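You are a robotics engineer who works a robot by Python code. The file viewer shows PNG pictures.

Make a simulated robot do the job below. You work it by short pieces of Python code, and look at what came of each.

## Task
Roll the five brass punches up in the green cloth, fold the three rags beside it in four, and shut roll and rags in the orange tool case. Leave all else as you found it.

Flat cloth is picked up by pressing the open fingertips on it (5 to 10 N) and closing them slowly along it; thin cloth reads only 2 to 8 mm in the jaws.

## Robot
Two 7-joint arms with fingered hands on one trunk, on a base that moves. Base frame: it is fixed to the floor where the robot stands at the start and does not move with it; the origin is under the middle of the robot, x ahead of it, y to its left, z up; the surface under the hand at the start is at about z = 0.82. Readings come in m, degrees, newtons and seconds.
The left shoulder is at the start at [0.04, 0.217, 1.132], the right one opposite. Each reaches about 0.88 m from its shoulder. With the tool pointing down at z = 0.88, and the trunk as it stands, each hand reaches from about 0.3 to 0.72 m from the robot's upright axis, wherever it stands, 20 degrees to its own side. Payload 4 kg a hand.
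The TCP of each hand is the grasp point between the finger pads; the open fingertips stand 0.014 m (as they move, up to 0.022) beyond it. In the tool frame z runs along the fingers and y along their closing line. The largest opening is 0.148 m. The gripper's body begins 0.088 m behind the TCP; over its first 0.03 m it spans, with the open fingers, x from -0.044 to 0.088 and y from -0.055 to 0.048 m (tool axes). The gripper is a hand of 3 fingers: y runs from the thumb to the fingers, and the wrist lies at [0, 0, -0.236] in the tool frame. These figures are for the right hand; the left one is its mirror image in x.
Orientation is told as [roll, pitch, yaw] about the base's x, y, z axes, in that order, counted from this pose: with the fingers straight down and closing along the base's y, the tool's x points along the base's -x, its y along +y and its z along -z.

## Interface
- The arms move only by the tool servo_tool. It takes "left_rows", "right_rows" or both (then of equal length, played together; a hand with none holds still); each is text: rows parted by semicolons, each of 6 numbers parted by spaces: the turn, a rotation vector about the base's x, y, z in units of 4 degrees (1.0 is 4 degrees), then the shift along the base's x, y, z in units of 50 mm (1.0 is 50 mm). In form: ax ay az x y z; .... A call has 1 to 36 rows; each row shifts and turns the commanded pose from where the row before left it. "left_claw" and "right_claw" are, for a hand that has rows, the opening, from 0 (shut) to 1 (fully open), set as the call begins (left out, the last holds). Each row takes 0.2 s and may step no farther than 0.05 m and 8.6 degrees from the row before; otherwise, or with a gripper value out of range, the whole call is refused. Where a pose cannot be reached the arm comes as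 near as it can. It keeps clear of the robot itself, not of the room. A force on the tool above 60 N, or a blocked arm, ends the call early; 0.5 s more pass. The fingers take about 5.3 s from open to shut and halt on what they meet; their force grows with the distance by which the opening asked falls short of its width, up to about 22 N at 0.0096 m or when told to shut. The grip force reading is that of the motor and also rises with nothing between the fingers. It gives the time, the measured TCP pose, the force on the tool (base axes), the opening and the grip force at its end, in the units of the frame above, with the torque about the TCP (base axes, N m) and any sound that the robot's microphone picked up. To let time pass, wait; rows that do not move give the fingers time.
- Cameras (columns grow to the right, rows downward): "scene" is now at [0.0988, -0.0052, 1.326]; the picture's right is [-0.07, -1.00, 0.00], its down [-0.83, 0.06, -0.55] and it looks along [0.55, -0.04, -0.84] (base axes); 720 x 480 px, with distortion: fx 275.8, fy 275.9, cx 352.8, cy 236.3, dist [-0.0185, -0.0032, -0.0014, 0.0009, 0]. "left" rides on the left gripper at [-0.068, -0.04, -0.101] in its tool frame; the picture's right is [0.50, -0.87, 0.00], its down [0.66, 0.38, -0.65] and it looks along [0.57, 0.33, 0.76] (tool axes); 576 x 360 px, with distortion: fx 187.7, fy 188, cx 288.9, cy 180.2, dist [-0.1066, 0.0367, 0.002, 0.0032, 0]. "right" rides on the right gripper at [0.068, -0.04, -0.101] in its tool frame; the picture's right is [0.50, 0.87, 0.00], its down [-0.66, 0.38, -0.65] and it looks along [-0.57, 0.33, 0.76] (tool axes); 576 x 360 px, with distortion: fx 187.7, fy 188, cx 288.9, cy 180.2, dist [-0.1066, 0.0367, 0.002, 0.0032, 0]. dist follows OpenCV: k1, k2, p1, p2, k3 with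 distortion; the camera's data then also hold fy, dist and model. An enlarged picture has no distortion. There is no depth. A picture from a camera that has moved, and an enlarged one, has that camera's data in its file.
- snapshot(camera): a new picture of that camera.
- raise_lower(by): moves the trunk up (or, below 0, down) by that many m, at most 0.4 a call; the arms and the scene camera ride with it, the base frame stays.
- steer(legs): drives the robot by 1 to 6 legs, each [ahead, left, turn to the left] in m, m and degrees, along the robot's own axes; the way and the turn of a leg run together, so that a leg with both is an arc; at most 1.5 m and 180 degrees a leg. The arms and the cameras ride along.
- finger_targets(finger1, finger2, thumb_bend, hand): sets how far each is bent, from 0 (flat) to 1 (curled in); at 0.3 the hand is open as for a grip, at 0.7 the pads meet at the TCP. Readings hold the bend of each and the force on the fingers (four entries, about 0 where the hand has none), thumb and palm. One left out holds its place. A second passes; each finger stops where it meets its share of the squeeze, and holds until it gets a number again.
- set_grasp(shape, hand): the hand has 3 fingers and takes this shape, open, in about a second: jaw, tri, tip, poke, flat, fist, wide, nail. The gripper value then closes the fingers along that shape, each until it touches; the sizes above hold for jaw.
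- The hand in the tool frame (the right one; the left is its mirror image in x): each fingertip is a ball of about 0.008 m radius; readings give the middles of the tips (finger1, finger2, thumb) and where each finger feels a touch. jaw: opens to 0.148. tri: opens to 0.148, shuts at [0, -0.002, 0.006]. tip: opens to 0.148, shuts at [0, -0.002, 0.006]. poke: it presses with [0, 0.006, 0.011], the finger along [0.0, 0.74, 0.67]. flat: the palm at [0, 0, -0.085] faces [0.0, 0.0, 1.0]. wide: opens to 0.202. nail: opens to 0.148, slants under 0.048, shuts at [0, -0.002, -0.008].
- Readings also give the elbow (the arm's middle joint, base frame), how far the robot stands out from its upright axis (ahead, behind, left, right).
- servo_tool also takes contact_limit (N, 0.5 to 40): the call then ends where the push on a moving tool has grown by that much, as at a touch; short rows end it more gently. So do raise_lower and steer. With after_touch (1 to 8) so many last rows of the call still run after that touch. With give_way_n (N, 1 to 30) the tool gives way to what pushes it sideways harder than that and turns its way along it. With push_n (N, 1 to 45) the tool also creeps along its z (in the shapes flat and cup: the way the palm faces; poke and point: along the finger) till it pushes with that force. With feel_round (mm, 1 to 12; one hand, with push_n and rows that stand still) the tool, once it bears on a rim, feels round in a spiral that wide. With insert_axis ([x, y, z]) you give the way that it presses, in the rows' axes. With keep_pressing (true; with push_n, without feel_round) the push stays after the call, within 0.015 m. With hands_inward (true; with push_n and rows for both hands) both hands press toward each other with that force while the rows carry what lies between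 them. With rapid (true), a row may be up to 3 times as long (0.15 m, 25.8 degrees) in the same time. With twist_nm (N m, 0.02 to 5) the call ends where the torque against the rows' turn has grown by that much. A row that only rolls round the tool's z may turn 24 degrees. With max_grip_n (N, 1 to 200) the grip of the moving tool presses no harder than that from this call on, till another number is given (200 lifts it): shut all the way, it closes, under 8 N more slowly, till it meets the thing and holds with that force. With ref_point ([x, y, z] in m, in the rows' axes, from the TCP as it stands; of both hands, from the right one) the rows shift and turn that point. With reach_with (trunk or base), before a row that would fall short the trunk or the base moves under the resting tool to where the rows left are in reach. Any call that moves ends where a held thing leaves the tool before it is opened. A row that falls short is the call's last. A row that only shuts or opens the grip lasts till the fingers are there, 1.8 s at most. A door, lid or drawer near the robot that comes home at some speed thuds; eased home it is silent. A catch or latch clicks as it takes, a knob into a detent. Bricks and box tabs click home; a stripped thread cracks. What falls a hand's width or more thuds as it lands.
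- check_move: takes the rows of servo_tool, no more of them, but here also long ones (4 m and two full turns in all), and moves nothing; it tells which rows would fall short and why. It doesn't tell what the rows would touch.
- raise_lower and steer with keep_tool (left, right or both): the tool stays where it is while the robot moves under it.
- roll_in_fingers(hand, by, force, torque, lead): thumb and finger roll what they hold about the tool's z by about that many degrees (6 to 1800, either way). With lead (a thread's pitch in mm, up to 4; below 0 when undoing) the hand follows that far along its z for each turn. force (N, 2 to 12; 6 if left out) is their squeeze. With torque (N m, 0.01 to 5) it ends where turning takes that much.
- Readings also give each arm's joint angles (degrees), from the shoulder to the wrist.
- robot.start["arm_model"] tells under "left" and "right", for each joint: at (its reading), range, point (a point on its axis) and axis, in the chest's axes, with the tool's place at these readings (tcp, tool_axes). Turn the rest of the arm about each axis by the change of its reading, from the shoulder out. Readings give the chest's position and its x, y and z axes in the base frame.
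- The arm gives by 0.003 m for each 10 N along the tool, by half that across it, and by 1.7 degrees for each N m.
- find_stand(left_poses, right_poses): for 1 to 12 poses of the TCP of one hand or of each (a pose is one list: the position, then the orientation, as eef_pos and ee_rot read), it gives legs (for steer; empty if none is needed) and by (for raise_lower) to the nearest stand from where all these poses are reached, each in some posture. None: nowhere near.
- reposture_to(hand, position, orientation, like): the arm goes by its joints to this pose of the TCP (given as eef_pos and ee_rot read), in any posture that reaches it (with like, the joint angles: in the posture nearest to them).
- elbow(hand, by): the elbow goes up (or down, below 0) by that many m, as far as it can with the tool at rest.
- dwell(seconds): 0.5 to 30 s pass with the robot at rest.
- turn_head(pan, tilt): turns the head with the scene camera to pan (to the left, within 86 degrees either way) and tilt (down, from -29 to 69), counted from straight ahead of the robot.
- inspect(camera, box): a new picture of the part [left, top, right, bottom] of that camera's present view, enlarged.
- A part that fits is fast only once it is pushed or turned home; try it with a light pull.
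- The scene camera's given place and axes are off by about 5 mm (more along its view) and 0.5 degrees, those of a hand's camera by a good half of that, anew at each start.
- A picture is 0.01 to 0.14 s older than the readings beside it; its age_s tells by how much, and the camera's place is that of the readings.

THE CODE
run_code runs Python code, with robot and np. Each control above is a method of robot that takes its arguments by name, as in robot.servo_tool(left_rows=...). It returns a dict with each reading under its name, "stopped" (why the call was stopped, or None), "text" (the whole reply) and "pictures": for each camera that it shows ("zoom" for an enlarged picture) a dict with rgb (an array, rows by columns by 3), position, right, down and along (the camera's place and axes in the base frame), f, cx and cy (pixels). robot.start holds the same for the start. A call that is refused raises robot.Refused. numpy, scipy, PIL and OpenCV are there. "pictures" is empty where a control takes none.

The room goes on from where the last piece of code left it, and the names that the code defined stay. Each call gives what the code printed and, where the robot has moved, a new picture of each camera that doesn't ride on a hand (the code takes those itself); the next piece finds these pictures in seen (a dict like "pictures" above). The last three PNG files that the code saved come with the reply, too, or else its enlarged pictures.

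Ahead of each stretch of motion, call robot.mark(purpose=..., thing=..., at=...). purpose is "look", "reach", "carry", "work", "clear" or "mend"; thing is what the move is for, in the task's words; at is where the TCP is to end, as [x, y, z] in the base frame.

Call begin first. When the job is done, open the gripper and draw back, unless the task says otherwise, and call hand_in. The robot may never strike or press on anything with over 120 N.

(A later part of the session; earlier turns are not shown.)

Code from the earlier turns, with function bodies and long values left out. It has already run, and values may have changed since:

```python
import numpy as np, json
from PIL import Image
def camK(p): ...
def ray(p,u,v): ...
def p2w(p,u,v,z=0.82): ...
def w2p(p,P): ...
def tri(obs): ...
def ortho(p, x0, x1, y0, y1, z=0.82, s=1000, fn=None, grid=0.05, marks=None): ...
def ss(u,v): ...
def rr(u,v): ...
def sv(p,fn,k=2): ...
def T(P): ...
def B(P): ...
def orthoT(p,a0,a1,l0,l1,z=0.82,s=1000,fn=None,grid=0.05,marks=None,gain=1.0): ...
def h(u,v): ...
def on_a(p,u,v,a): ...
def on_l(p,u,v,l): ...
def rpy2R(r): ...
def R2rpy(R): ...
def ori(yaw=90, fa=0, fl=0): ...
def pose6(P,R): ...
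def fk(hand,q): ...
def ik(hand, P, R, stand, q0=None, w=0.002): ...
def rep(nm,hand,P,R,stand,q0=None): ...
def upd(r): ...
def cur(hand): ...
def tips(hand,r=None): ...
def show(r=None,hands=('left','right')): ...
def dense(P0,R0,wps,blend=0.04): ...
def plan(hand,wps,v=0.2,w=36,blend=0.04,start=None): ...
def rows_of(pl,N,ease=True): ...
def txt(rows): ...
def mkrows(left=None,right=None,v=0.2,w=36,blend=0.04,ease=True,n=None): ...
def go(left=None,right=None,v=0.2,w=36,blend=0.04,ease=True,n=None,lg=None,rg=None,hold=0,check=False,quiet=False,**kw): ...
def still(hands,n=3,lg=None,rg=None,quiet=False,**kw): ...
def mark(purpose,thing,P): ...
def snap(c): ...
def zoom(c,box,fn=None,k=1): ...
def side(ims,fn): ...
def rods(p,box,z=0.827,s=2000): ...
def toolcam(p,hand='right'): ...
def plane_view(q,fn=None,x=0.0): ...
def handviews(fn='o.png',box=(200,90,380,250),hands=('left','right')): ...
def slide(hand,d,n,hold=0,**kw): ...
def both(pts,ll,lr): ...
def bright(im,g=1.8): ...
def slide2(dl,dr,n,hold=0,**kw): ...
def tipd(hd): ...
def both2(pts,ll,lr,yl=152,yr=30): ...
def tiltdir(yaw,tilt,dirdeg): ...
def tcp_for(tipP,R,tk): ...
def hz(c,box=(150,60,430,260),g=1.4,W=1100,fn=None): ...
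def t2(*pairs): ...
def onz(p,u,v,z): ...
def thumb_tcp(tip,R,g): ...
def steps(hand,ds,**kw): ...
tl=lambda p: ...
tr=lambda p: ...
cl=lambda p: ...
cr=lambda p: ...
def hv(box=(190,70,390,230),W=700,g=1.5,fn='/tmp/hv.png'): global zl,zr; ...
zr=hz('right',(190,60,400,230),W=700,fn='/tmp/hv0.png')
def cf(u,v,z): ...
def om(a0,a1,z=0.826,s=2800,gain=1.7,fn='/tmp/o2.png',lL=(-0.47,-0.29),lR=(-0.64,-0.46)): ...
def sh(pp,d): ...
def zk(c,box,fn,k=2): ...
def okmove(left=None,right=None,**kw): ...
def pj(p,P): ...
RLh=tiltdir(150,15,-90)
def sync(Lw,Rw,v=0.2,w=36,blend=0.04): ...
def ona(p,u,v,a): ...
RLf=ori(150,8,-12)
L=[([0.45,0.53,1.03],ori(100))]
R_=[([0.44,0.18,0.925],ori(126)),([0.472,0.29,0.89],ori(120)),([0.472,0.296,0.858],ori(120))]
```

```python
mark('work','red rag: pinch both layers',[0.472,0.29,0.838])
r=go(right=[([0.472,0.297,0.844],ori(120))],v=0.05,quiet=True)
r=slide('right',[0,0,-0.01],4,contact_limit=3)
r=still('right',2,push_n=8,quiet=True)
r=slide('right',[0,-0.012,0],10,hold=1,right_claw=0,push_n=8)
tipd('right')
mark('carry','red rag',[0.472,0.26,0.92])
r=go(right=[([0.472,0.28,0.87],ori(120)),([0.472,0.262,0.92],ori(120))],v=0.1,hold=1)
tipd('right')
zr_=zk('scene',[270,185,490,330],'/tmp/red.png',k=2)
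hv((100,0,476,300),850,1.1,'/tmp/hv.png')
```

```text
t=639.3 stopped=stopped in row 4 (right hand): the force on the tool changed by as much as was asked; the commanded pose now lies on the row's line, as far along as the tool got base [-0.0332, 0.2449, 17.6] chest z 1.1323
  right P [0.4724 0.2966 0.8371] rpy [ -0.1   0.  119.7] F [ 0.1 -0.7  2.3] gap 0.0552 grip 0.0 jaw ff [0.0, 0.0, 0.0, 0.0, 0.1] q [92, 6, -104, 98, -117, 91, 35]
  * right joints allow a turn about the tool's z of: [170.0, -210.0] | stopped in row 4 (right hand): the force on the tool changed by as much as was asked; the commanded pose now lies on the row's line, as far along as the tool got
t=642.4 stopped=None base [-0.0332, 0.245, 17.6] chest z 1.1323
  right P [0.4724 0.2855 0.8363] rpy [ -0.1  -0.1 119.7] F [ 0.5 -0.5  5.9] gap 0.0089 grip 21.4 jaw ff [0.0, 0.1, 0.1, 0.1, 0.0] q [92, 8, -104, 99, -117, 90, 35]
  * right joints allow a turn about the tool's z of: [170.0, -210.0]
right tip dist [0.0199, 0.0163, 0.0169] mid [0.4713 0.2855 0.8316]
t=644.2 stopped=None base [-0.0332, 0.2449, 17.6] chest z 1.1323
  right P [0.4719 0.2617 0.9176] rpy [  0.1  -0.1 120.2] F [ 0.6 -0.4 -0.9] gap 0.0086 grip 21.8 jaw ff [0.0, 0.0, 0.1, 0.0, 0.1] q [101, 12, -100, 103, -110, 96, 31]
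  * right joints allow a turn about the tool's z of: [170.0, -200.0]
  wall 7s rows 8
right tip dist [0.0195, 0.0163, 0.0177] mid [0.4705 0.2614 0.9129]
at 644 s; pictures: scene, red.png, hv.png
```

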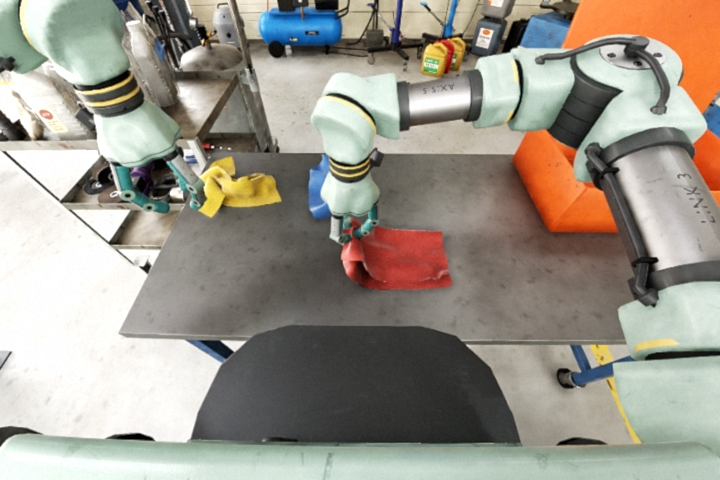

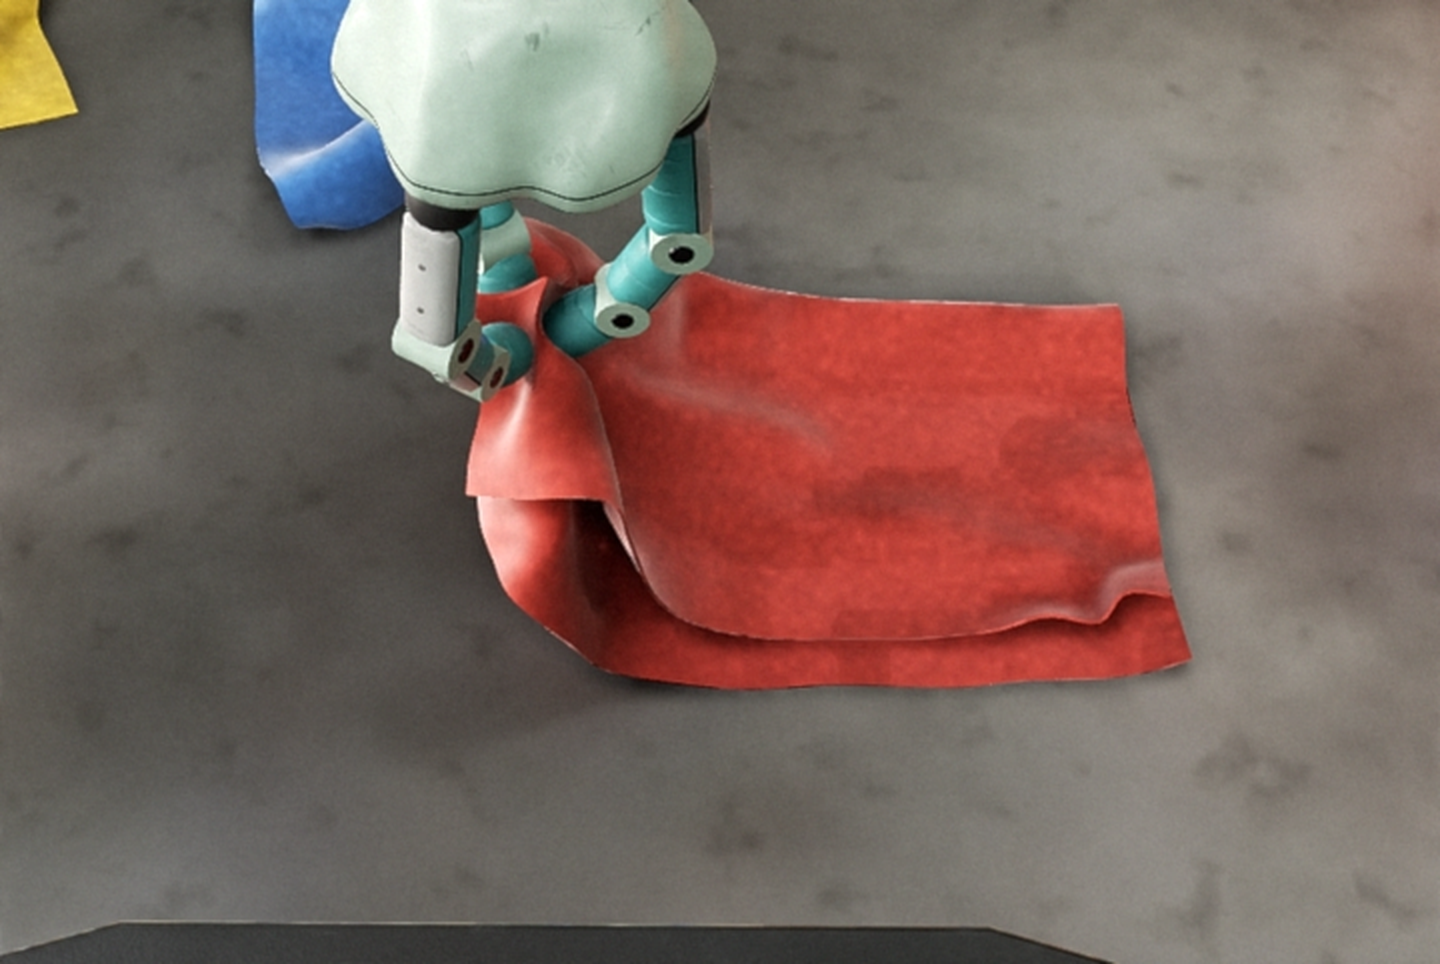

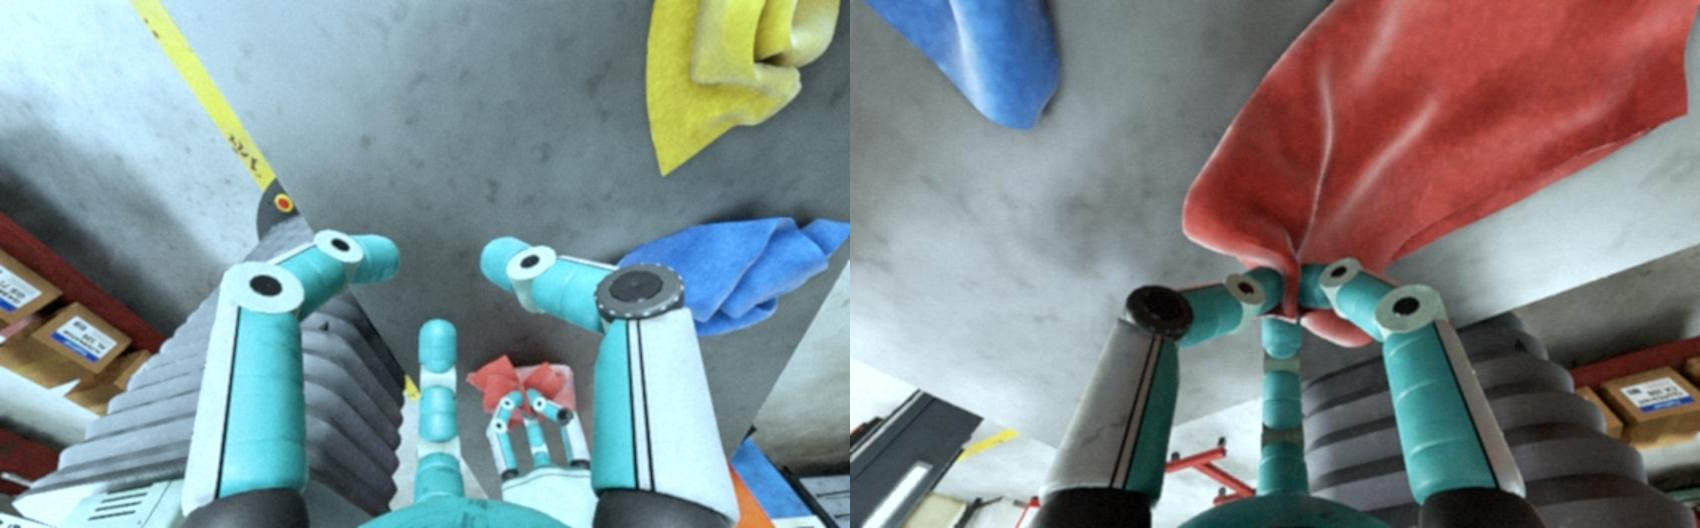

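```python
p=hz('left',(295,190,365,260),g=1.2,W=800,fn='/tmp/a.jpg')
q=hz('right',(240,110,350,220),g=1.2,W=800,fn='/tmp/b.jpg')
side([Image.open('/tmp/a.jpg'),Image.open('/tmp/b.jpg')],'/tmp/hv.png')
z_=zk('scene',[325,210,395,290],'/tmp/red.png',k=2)
```

```text
at 644 s; pictures: hv.png, red.png
```

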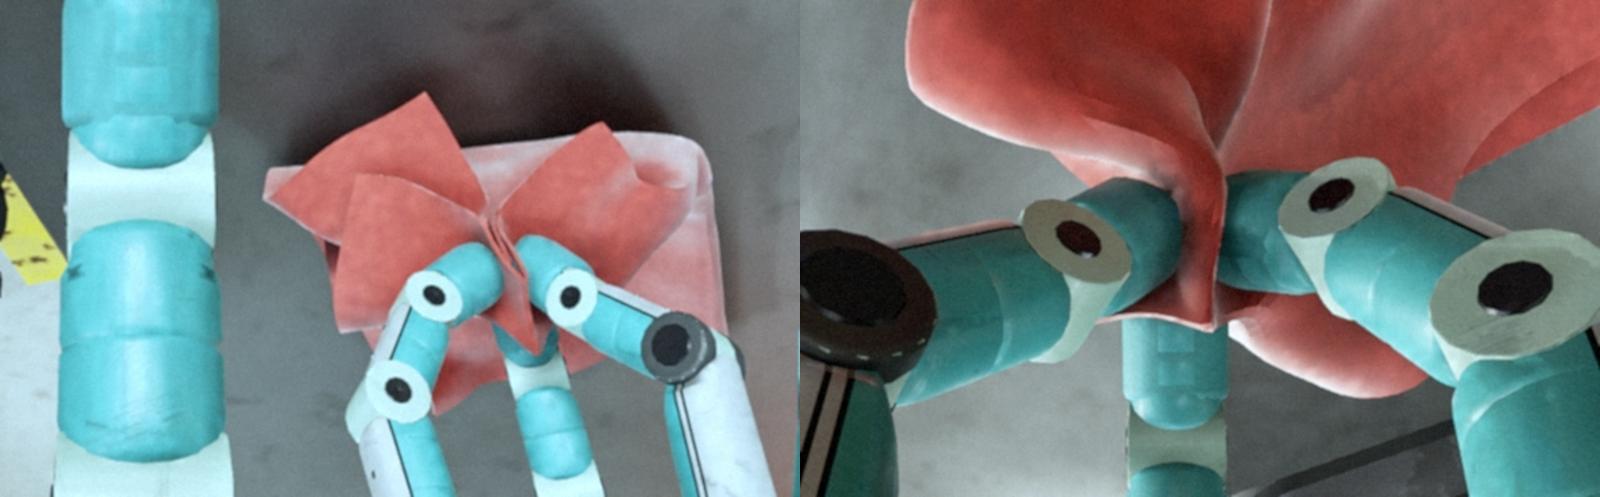

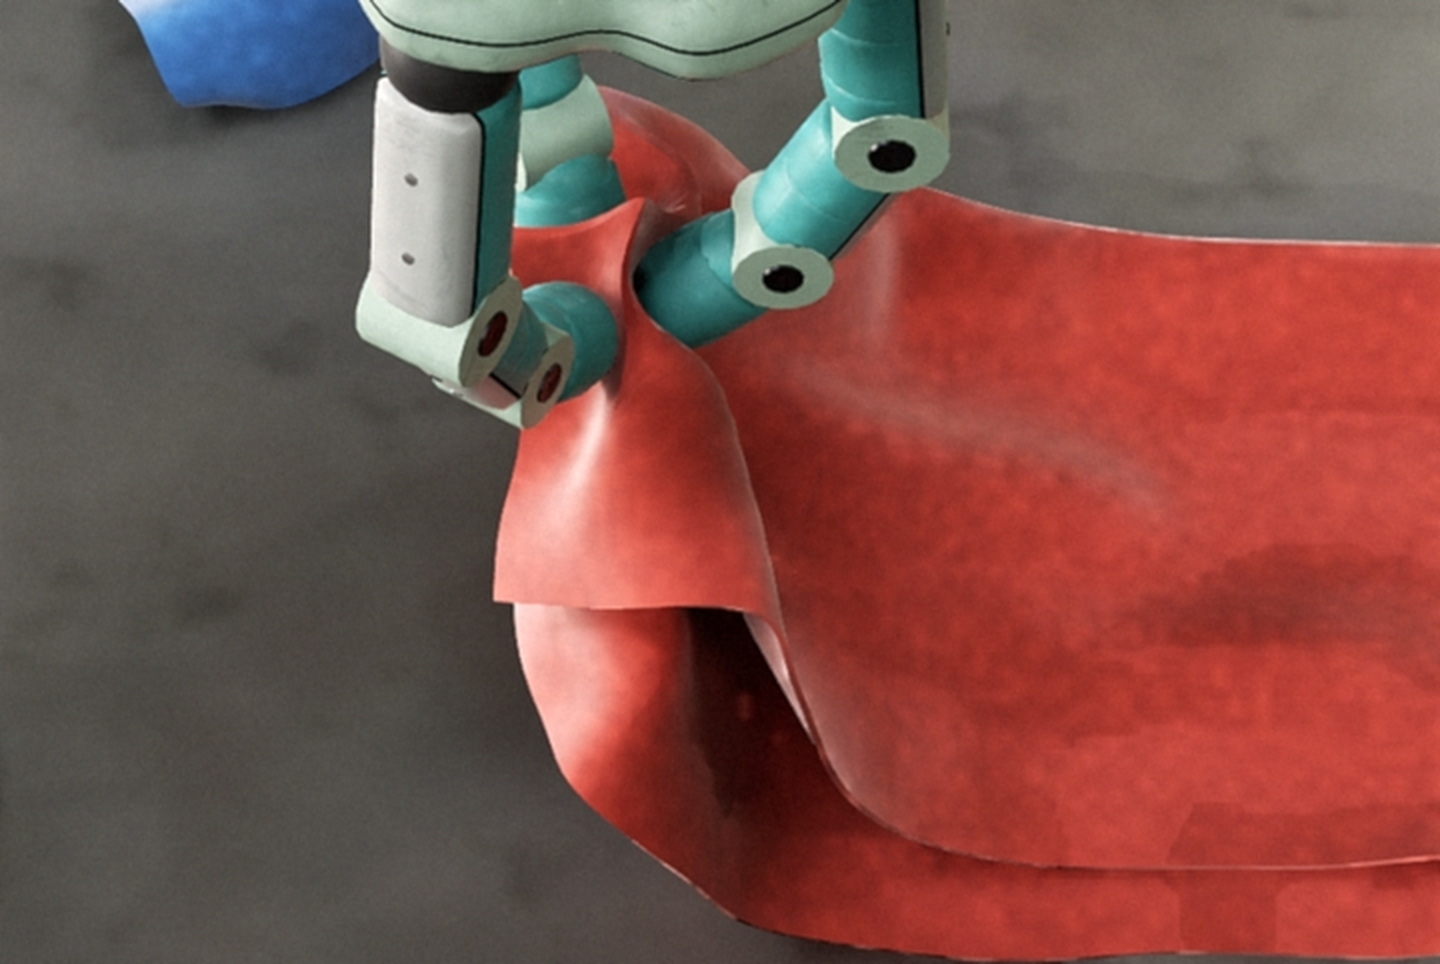

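```python
R_=[([0.475,0.19,1.02],ori(120)),([0.485,0.10,1.13],ori(120,3)),([0.52,0.03,1.245],ori(120,8))]
if okmove(None,R_,v=0.18):
    mark('carry','red rag',[0.52,0.03,1.245])
    r=go(right=R_,v=0.18,hold=2)
    zr_=zk('scene',[380,10,620,300],'/tmp/red.png',k=2)
    hv((100,0,476,300),850,1.1,'/tmp/hv.png')
```

```text
t=648.3 stopped=None base [-0.0332, 0.2449, 17.6] chest z 1.1323
  right P [0.52   0.0309 1.2444] rpy [ -6.9   3.9 119.8] F [ 0.6 -0.4 -0.4] gap 0.0086 grip 21.6 jaw ff [0.0, 0.0, 0.1, 0.0, 0.0] q [141, 33, -109, 81, -102, 128, -30]
  * right joints allow a turn about the tool's z of: [220.0, -140.0]
  wall 16s rows 16
at 649 s; pictures: scene, red.png, hv.png
```

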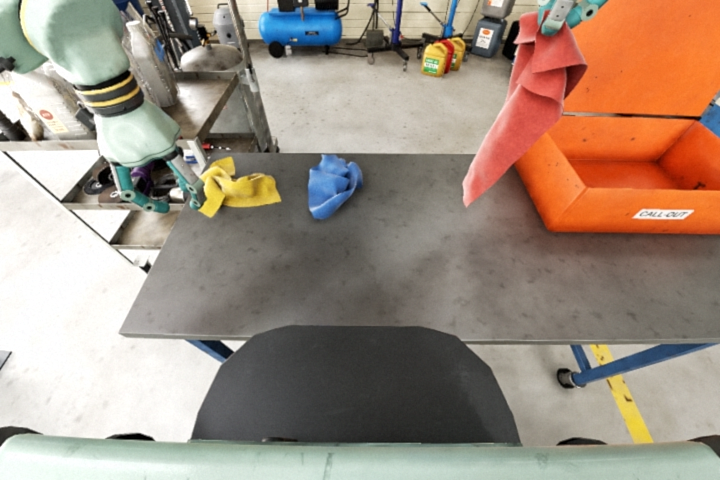

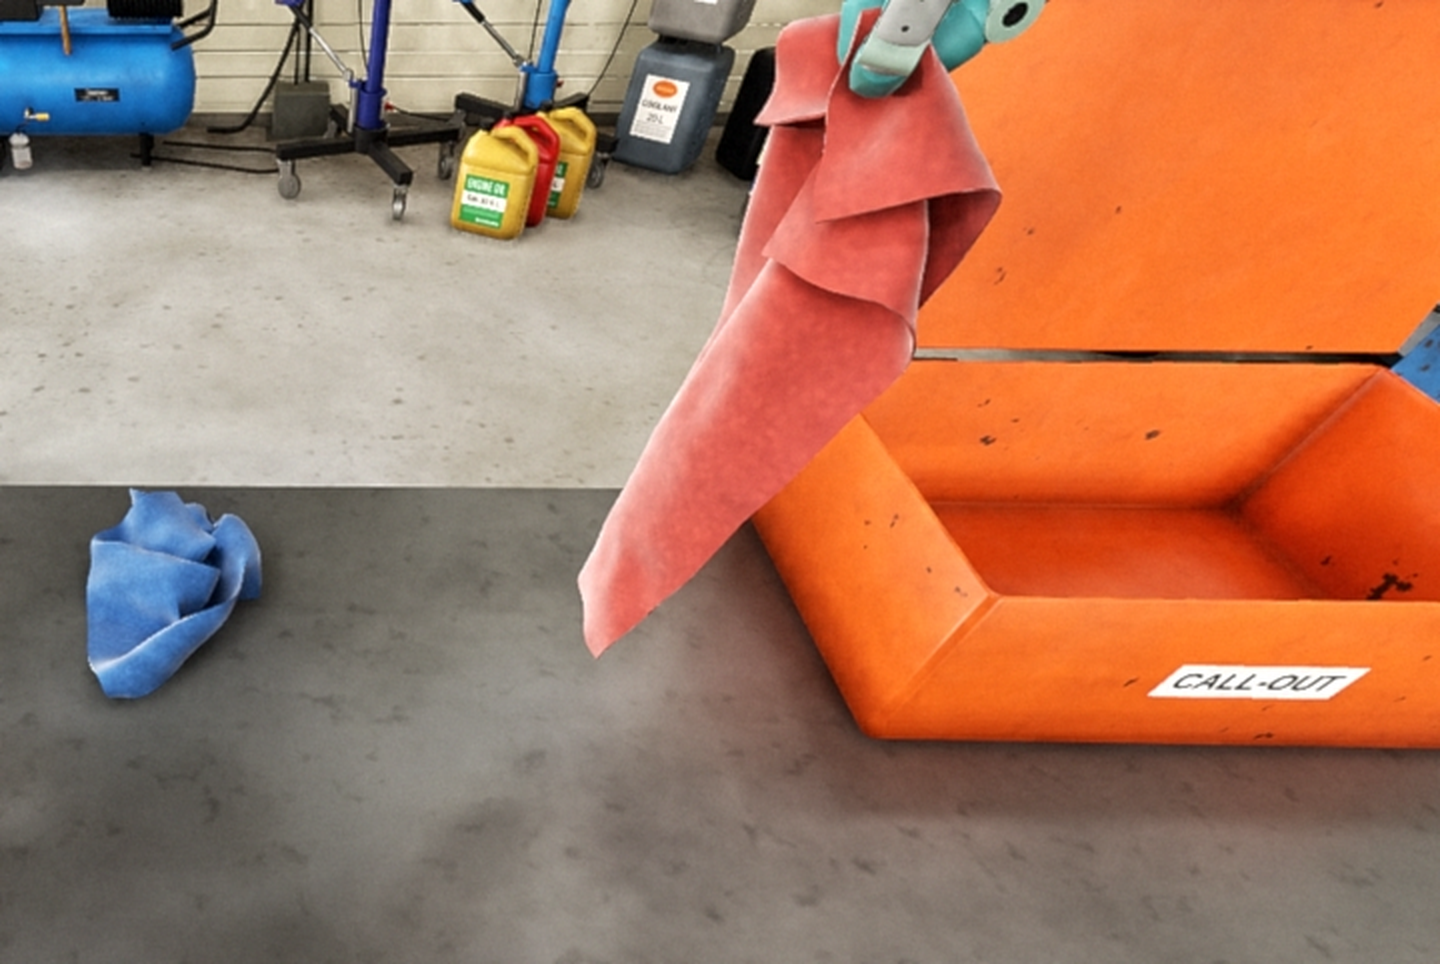

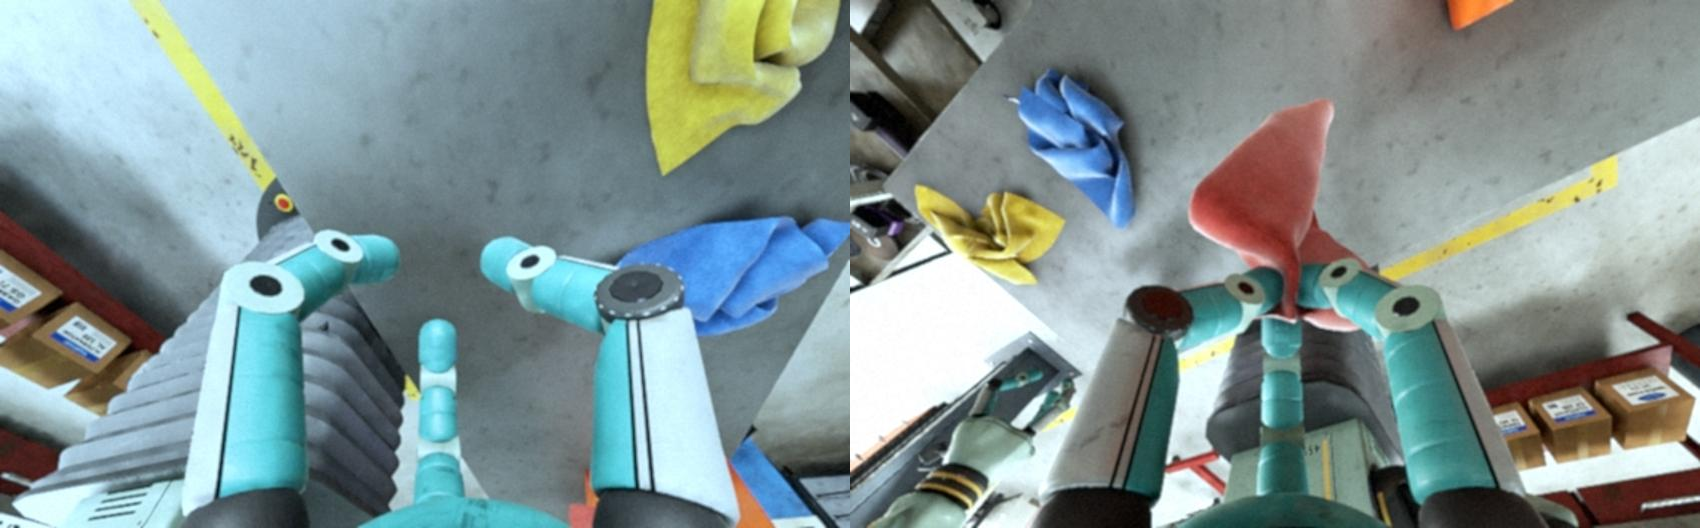

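```python
mark('carry','red rag',[0.52,-0.51,1.245])
r=upd(robot.steer(legs=[[-0.006,-0.54,0]])); show(r); print('base',T(np.r_[r['robot x, y, heading'][:2],0]))
zr_=zk('scene',[250,0,620,280],'/tmp/red.png',k=2)
hv((100,0,476,300),850,1.1,'/tmp/hv.png')
```

```text
t=652.7 stopped=None base [0.122, -0.2696, 17.0] chest z 1.1323
  left P [ 0.4516 -0.0118  1.0302] rpy [ 0.4 -0.3 99.5] F [0.8 0.4 1.1] gap 0.0401 grip 0.0 jaw ff [0.1, 0.0, 0.0, 0.1, 0.1] q [127, 54, -114, 115, -102, 107, 32]
  right P [ 0.5191 -0.5118  1.2442] rpy [ -6.9   3.9 119.6] F [ 1.  -0.4  0.1] gap 0.0086 grip 22.1 jaw ff [0.1, 0.1, 0.1, 0.0, 0.0] q [141, 33, -109, 81, -102, 128, -30]
base [ 0.0389 -0.2934  0.    ]
at 654 s; pictures: scene, red.png, hv.png
```

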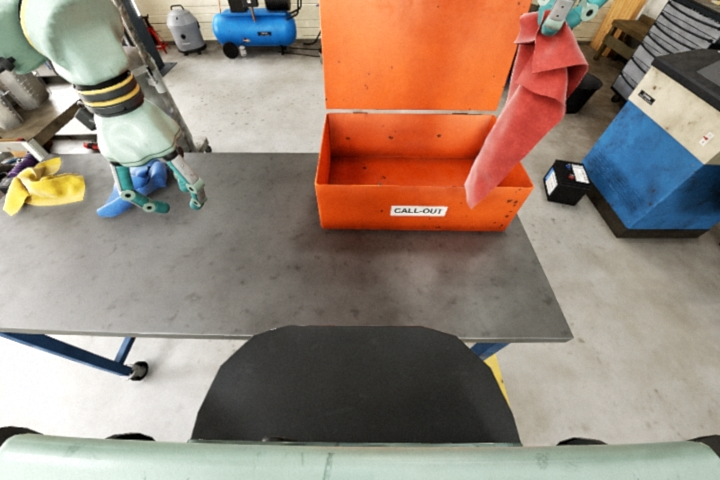

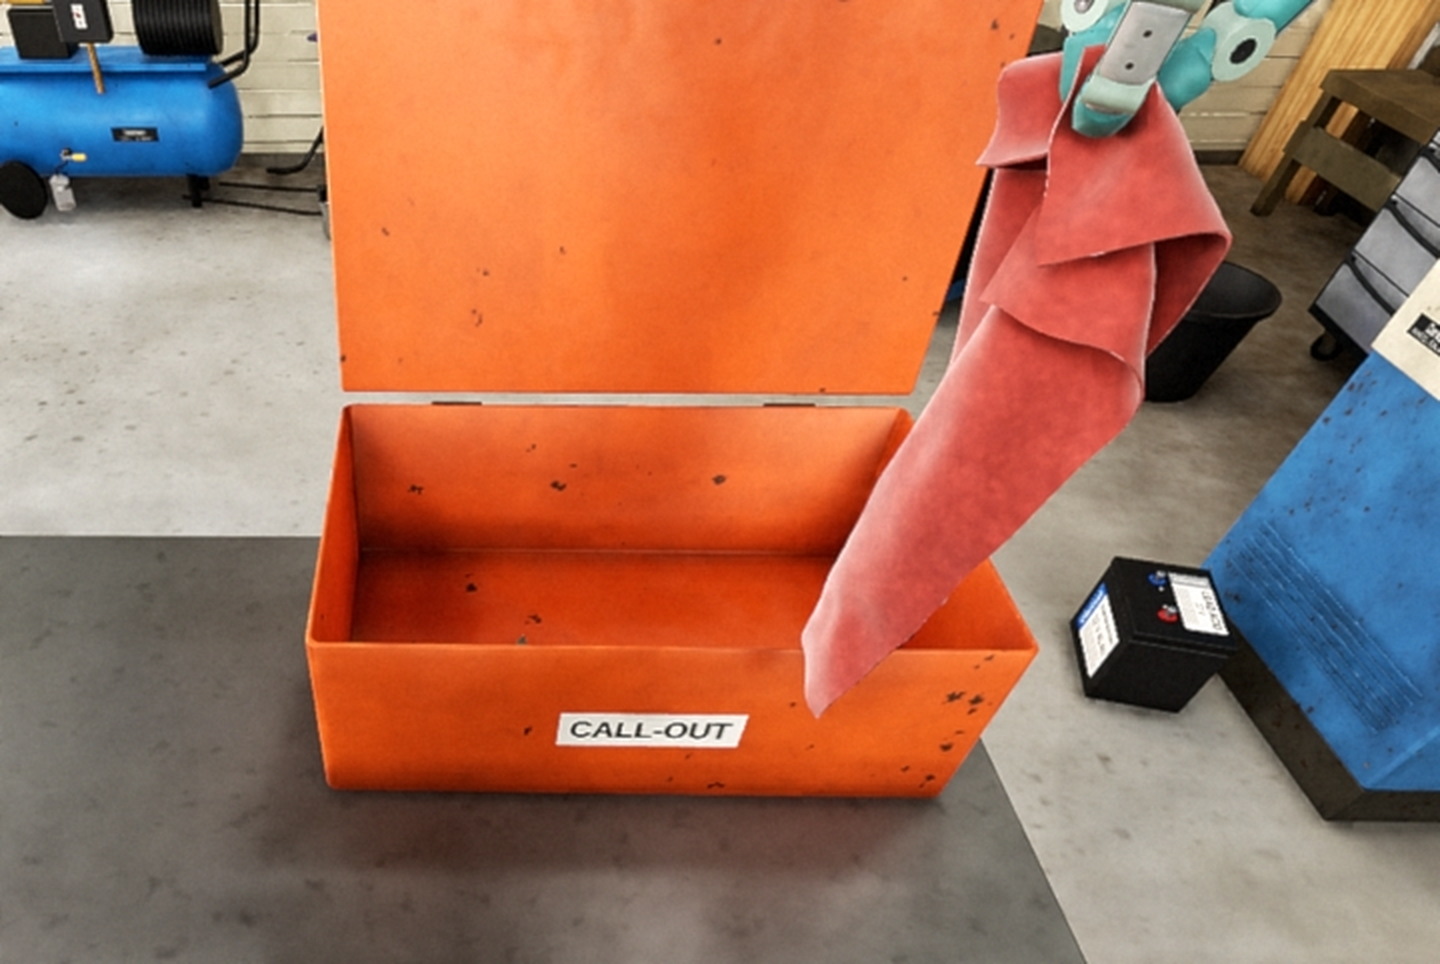

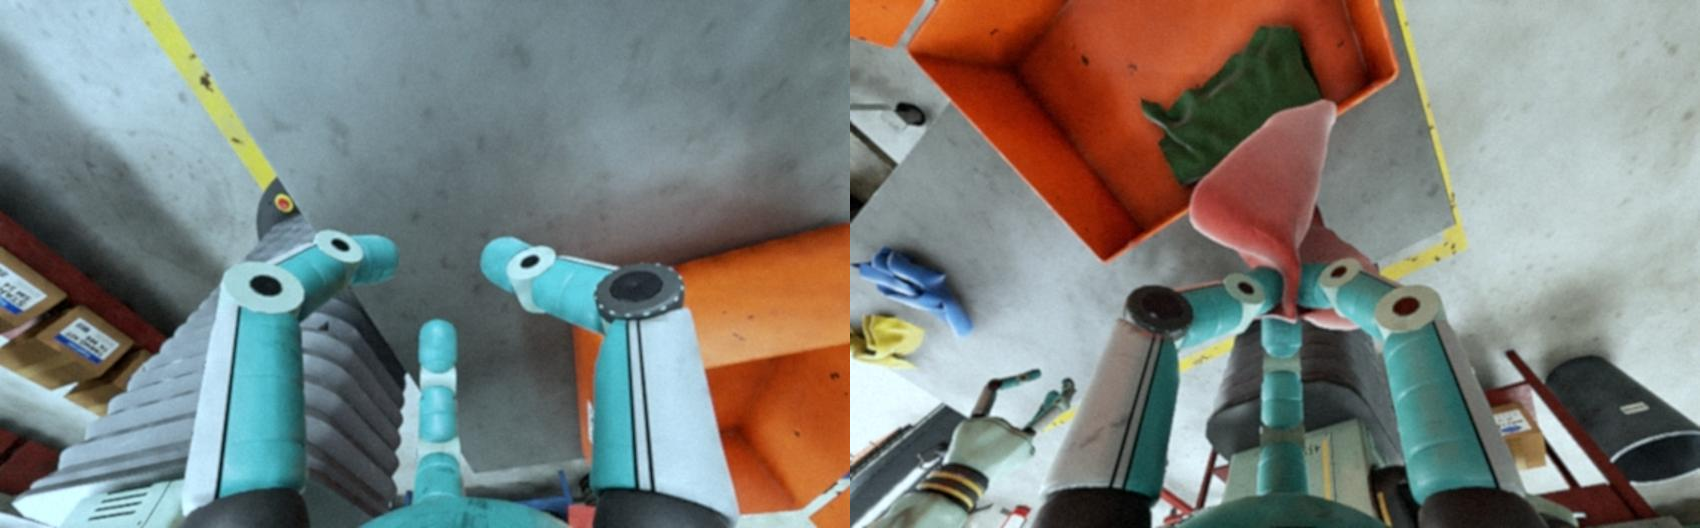

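```python
for zq in (0.97,0.98,0.99):
    print(zq,'near corner',onz(zr_,818,718,zq),'silh',onz(zr_,802,640,zq),'right edge',onz(zr_,915,632,zq),'| rcam far corner',onz(zr,483,103,zq),onz(zr,430,112,zq))
q=hz('right',(220,30,370,200),g=1.1,W=800,fn='/tmp/b.png')
z_=zk('scene',[450,120,540,220],'/tmp/red.png',k=1)
```

```text
0.97 near corner [ 0.4888 -0.5005  0.97  ] silh [ 0.5521 -0.5069  0.97  ] right edge [ 0.5596 -0.5755  0.97  ] | rcam far corner [ 0.5669 -0.5772  0.97  ] [ 0.5874 -0.5264  0.97  ]
0.98 near corner [ 0.4792 -0.4948  0.98  ] silh [ 0.5407 -0.501   0.98  ] right edge [ 0.548  -0.5678  0.98  ] | rcam far corner [ 0.5671 -0.5765  0.98  ] [ 0.587 -0.527  0.98 ]
0.99 near corner [ 0.4695 -0.4891  0.99  ] silh [ 0.5293 -0.4951  0.99  ] right edge [ 0.5364 -0.56    0.99  ] | rcam far corner [ 0.5672 -0.5758  0.99  ] [ 0.5866 -0.5277  0.99  ]
at 656 s; pictures: b.png, red.png
```

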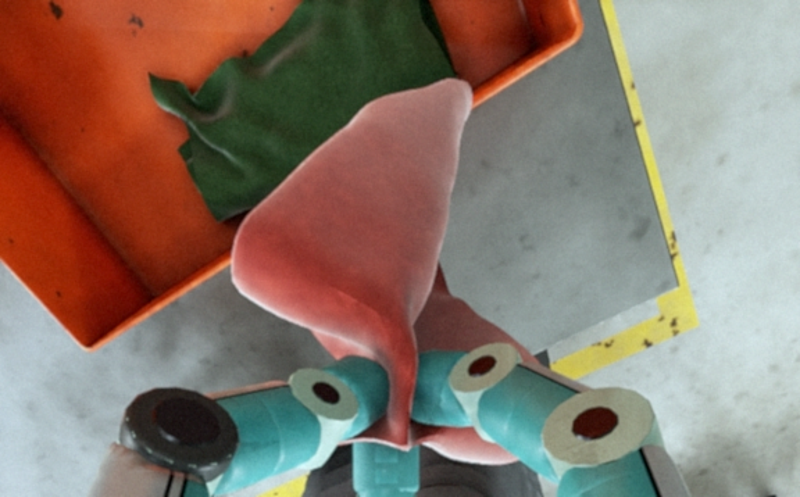

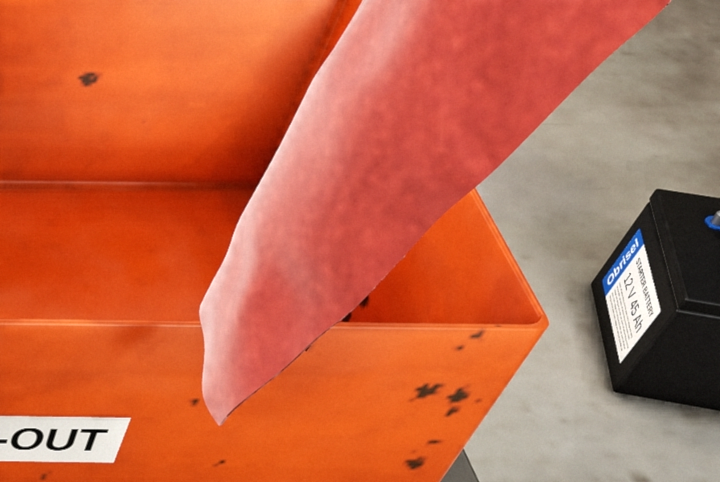

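```python
R_=[([0.60,-0.46,1.262],ori(120,18)),([0.715,-0.385,1.245],ori(120,32)),([0.733,-0.36,1.13],ori(120,22))]
R2=[([0.736,-0.39,1.085],ori(120,18)),([0.738,-0.50,1.025],ori(120,14)),([0.742,-0.615,0.965],ori(120,12))]
if okmove(None,R_+R2,v=0.2):
    mark('carry','red rag',[0.733,-0.36,1.13])
    r=go(right=R_,v=0.18,hold=2)
    zr_=zk('scene',[300,30,540,210],'/tmp/red.png',k=2)
    q=hz('right',(150,0,430,240),g=1.2,W=900,fn='/tmp/b.png')
```

```text
t=659.4 stopped=None base [0.122, -0.2696, 17.0] chest z 1.1323
  right P [ 0.7327 -0.3592  1.1305] rpy [-19.4  10.9 118.1] F [1.2 0.2 0.2] gap 0.0085 grip 21.9 jaw ff [0.1, 0.1, 0.1, 0.1, 0.0] q [116, 5, -104, 44, -109, 100, -22]
  * right joints allow a turn about the tool's z of: [200.0, -150.0]
  wall 17s rows 14
at 660 s; pictures: scene, red.png, b.png
```

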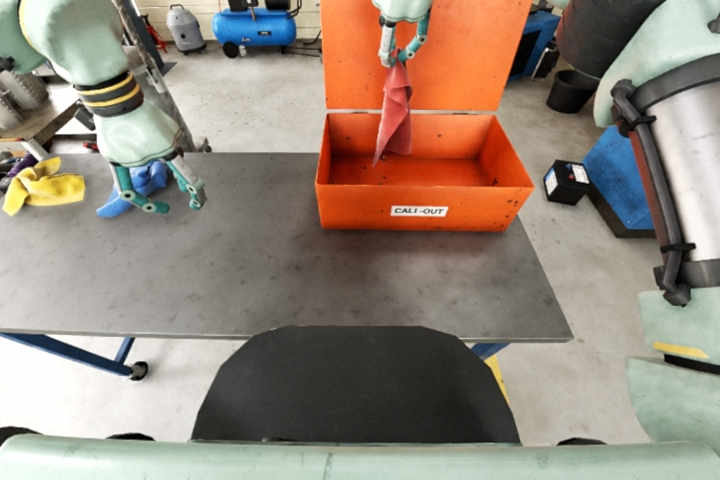

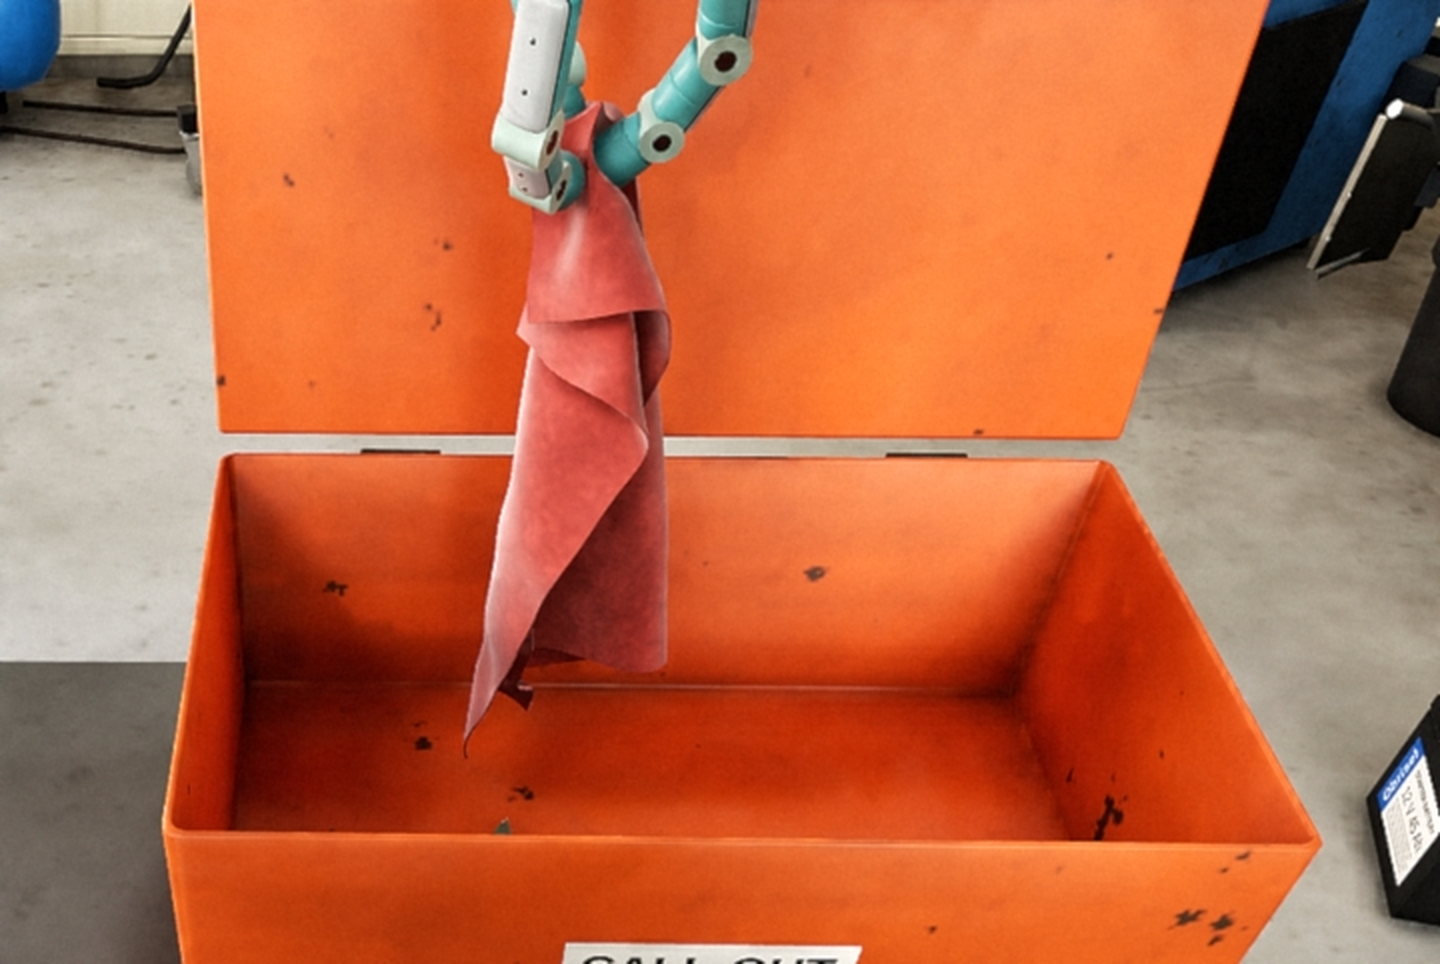

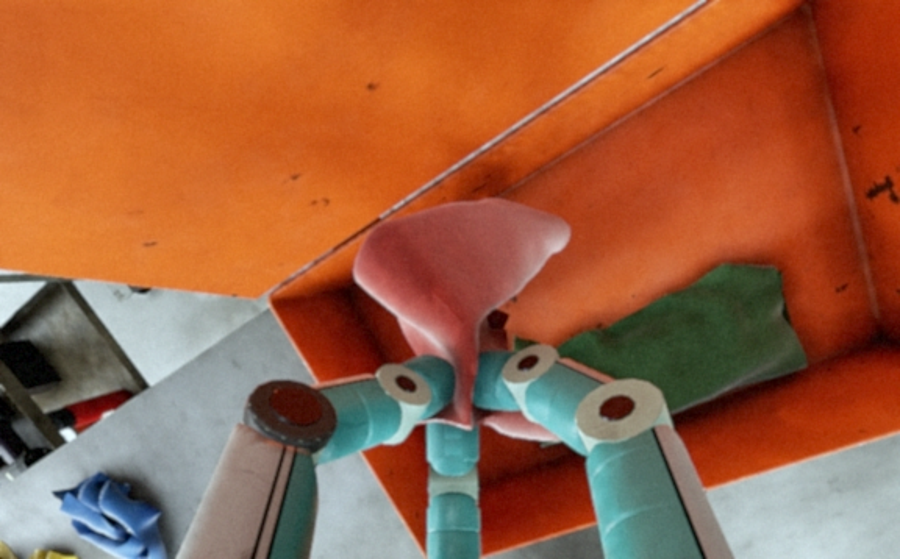

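```python
print('folded corner',t2((sh(zr_,[0,0.005,0]),(663,666)),(q,(570,232))))
print('top near corner',t2((sh(zr_,[0,0.005,0]),(528,708)),(q,(507,337))))
for zq in (0.85,0.86,0.87): print(zq,onz(zr_,465,757,zq),onz(zr_,528,708,zq),onz(zr_,663,666,zq),onz(zr_,570,660,zq))
```

```text
folded corner (array([ 0.7684, -0.4346,  0.8858]), [0.0014, 0.0014])
top near corner (array([ 0.7171, -0.3591,  0.8991]), [0.0038, 0.0038])
0.85 [ 0.74   -0.3413  0.85  ] [ 0.7809 -0.3764  0.85  ] [ 0.8187 -0.4531  0.85  ] [ 0.8237 -0.4023  0.85  ]
0.86 [ 0.7275 -0.3402  0.86  ] [ 0.7676 -0.3747  0.86  ] [ 0.8046 -0.4497  0.86  ] [ 0.8095 -0.4     0.86  ]
0.87 [ 0.7151 -0.3392  0.87  ] [ 0.7544 -0.3729  0.87  ] [ 0.7906 -0.4464  0.87  ] [ 0.7953 -0.3977  0.87  ]
at 660 s; pictures: none, as the robot has not moved
```

```python
R2=[([0.728,-0.335,1.095],ori(168,18)),([0.73,-0.375,1.052],ori(170,16)),([0.735,-0.49,0.995],ori(160,13)),([0.744,-0.60,0.95],ori(140,11))]
if okmove(None,R2,v=0.12,blend=0.02):
    mark('work','red rag: lay the lower half in the case',[0.744,-0.60,0.95])
    r=go(right=R2,v=0.12,blend=0.02,hold=2)
    zr_=zk('scene',[350,90,530,210],'/tmp/red.png',k=2)
    q=hz('right',(120,40,430,300),g=1.3,W=900,fn='/tmp/b.png')
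    o=orthoT(snap('right'),0.60,0.86,-0.68,-0.30,z=0.826,s=2800,grid=0.02,gain=1.4,marks=tips('right'),fn='/tmp/o.png')
```

```text
t=666.7 stopped=None base [0.122, -0.2696, 17.0] chest z 1.1323
  right P [ 0.7443 -0.6005  0.95  ] rpy [ -6.9   8.4 139.4] F [ 1.3 -0.2 -0.3] gap 0.0084 grip 22.4 jaw ff [0.0, 0.0, 0.0, 0.0, 0.0] q [100, 26, -109, 40, -104, 92, -63]
  * right joints allow a turn about the tool's z of: [240.0, -100.0]
  wall 23s rows 24
at 667 s; pictures: scene, red.png, b.png, o.png
```

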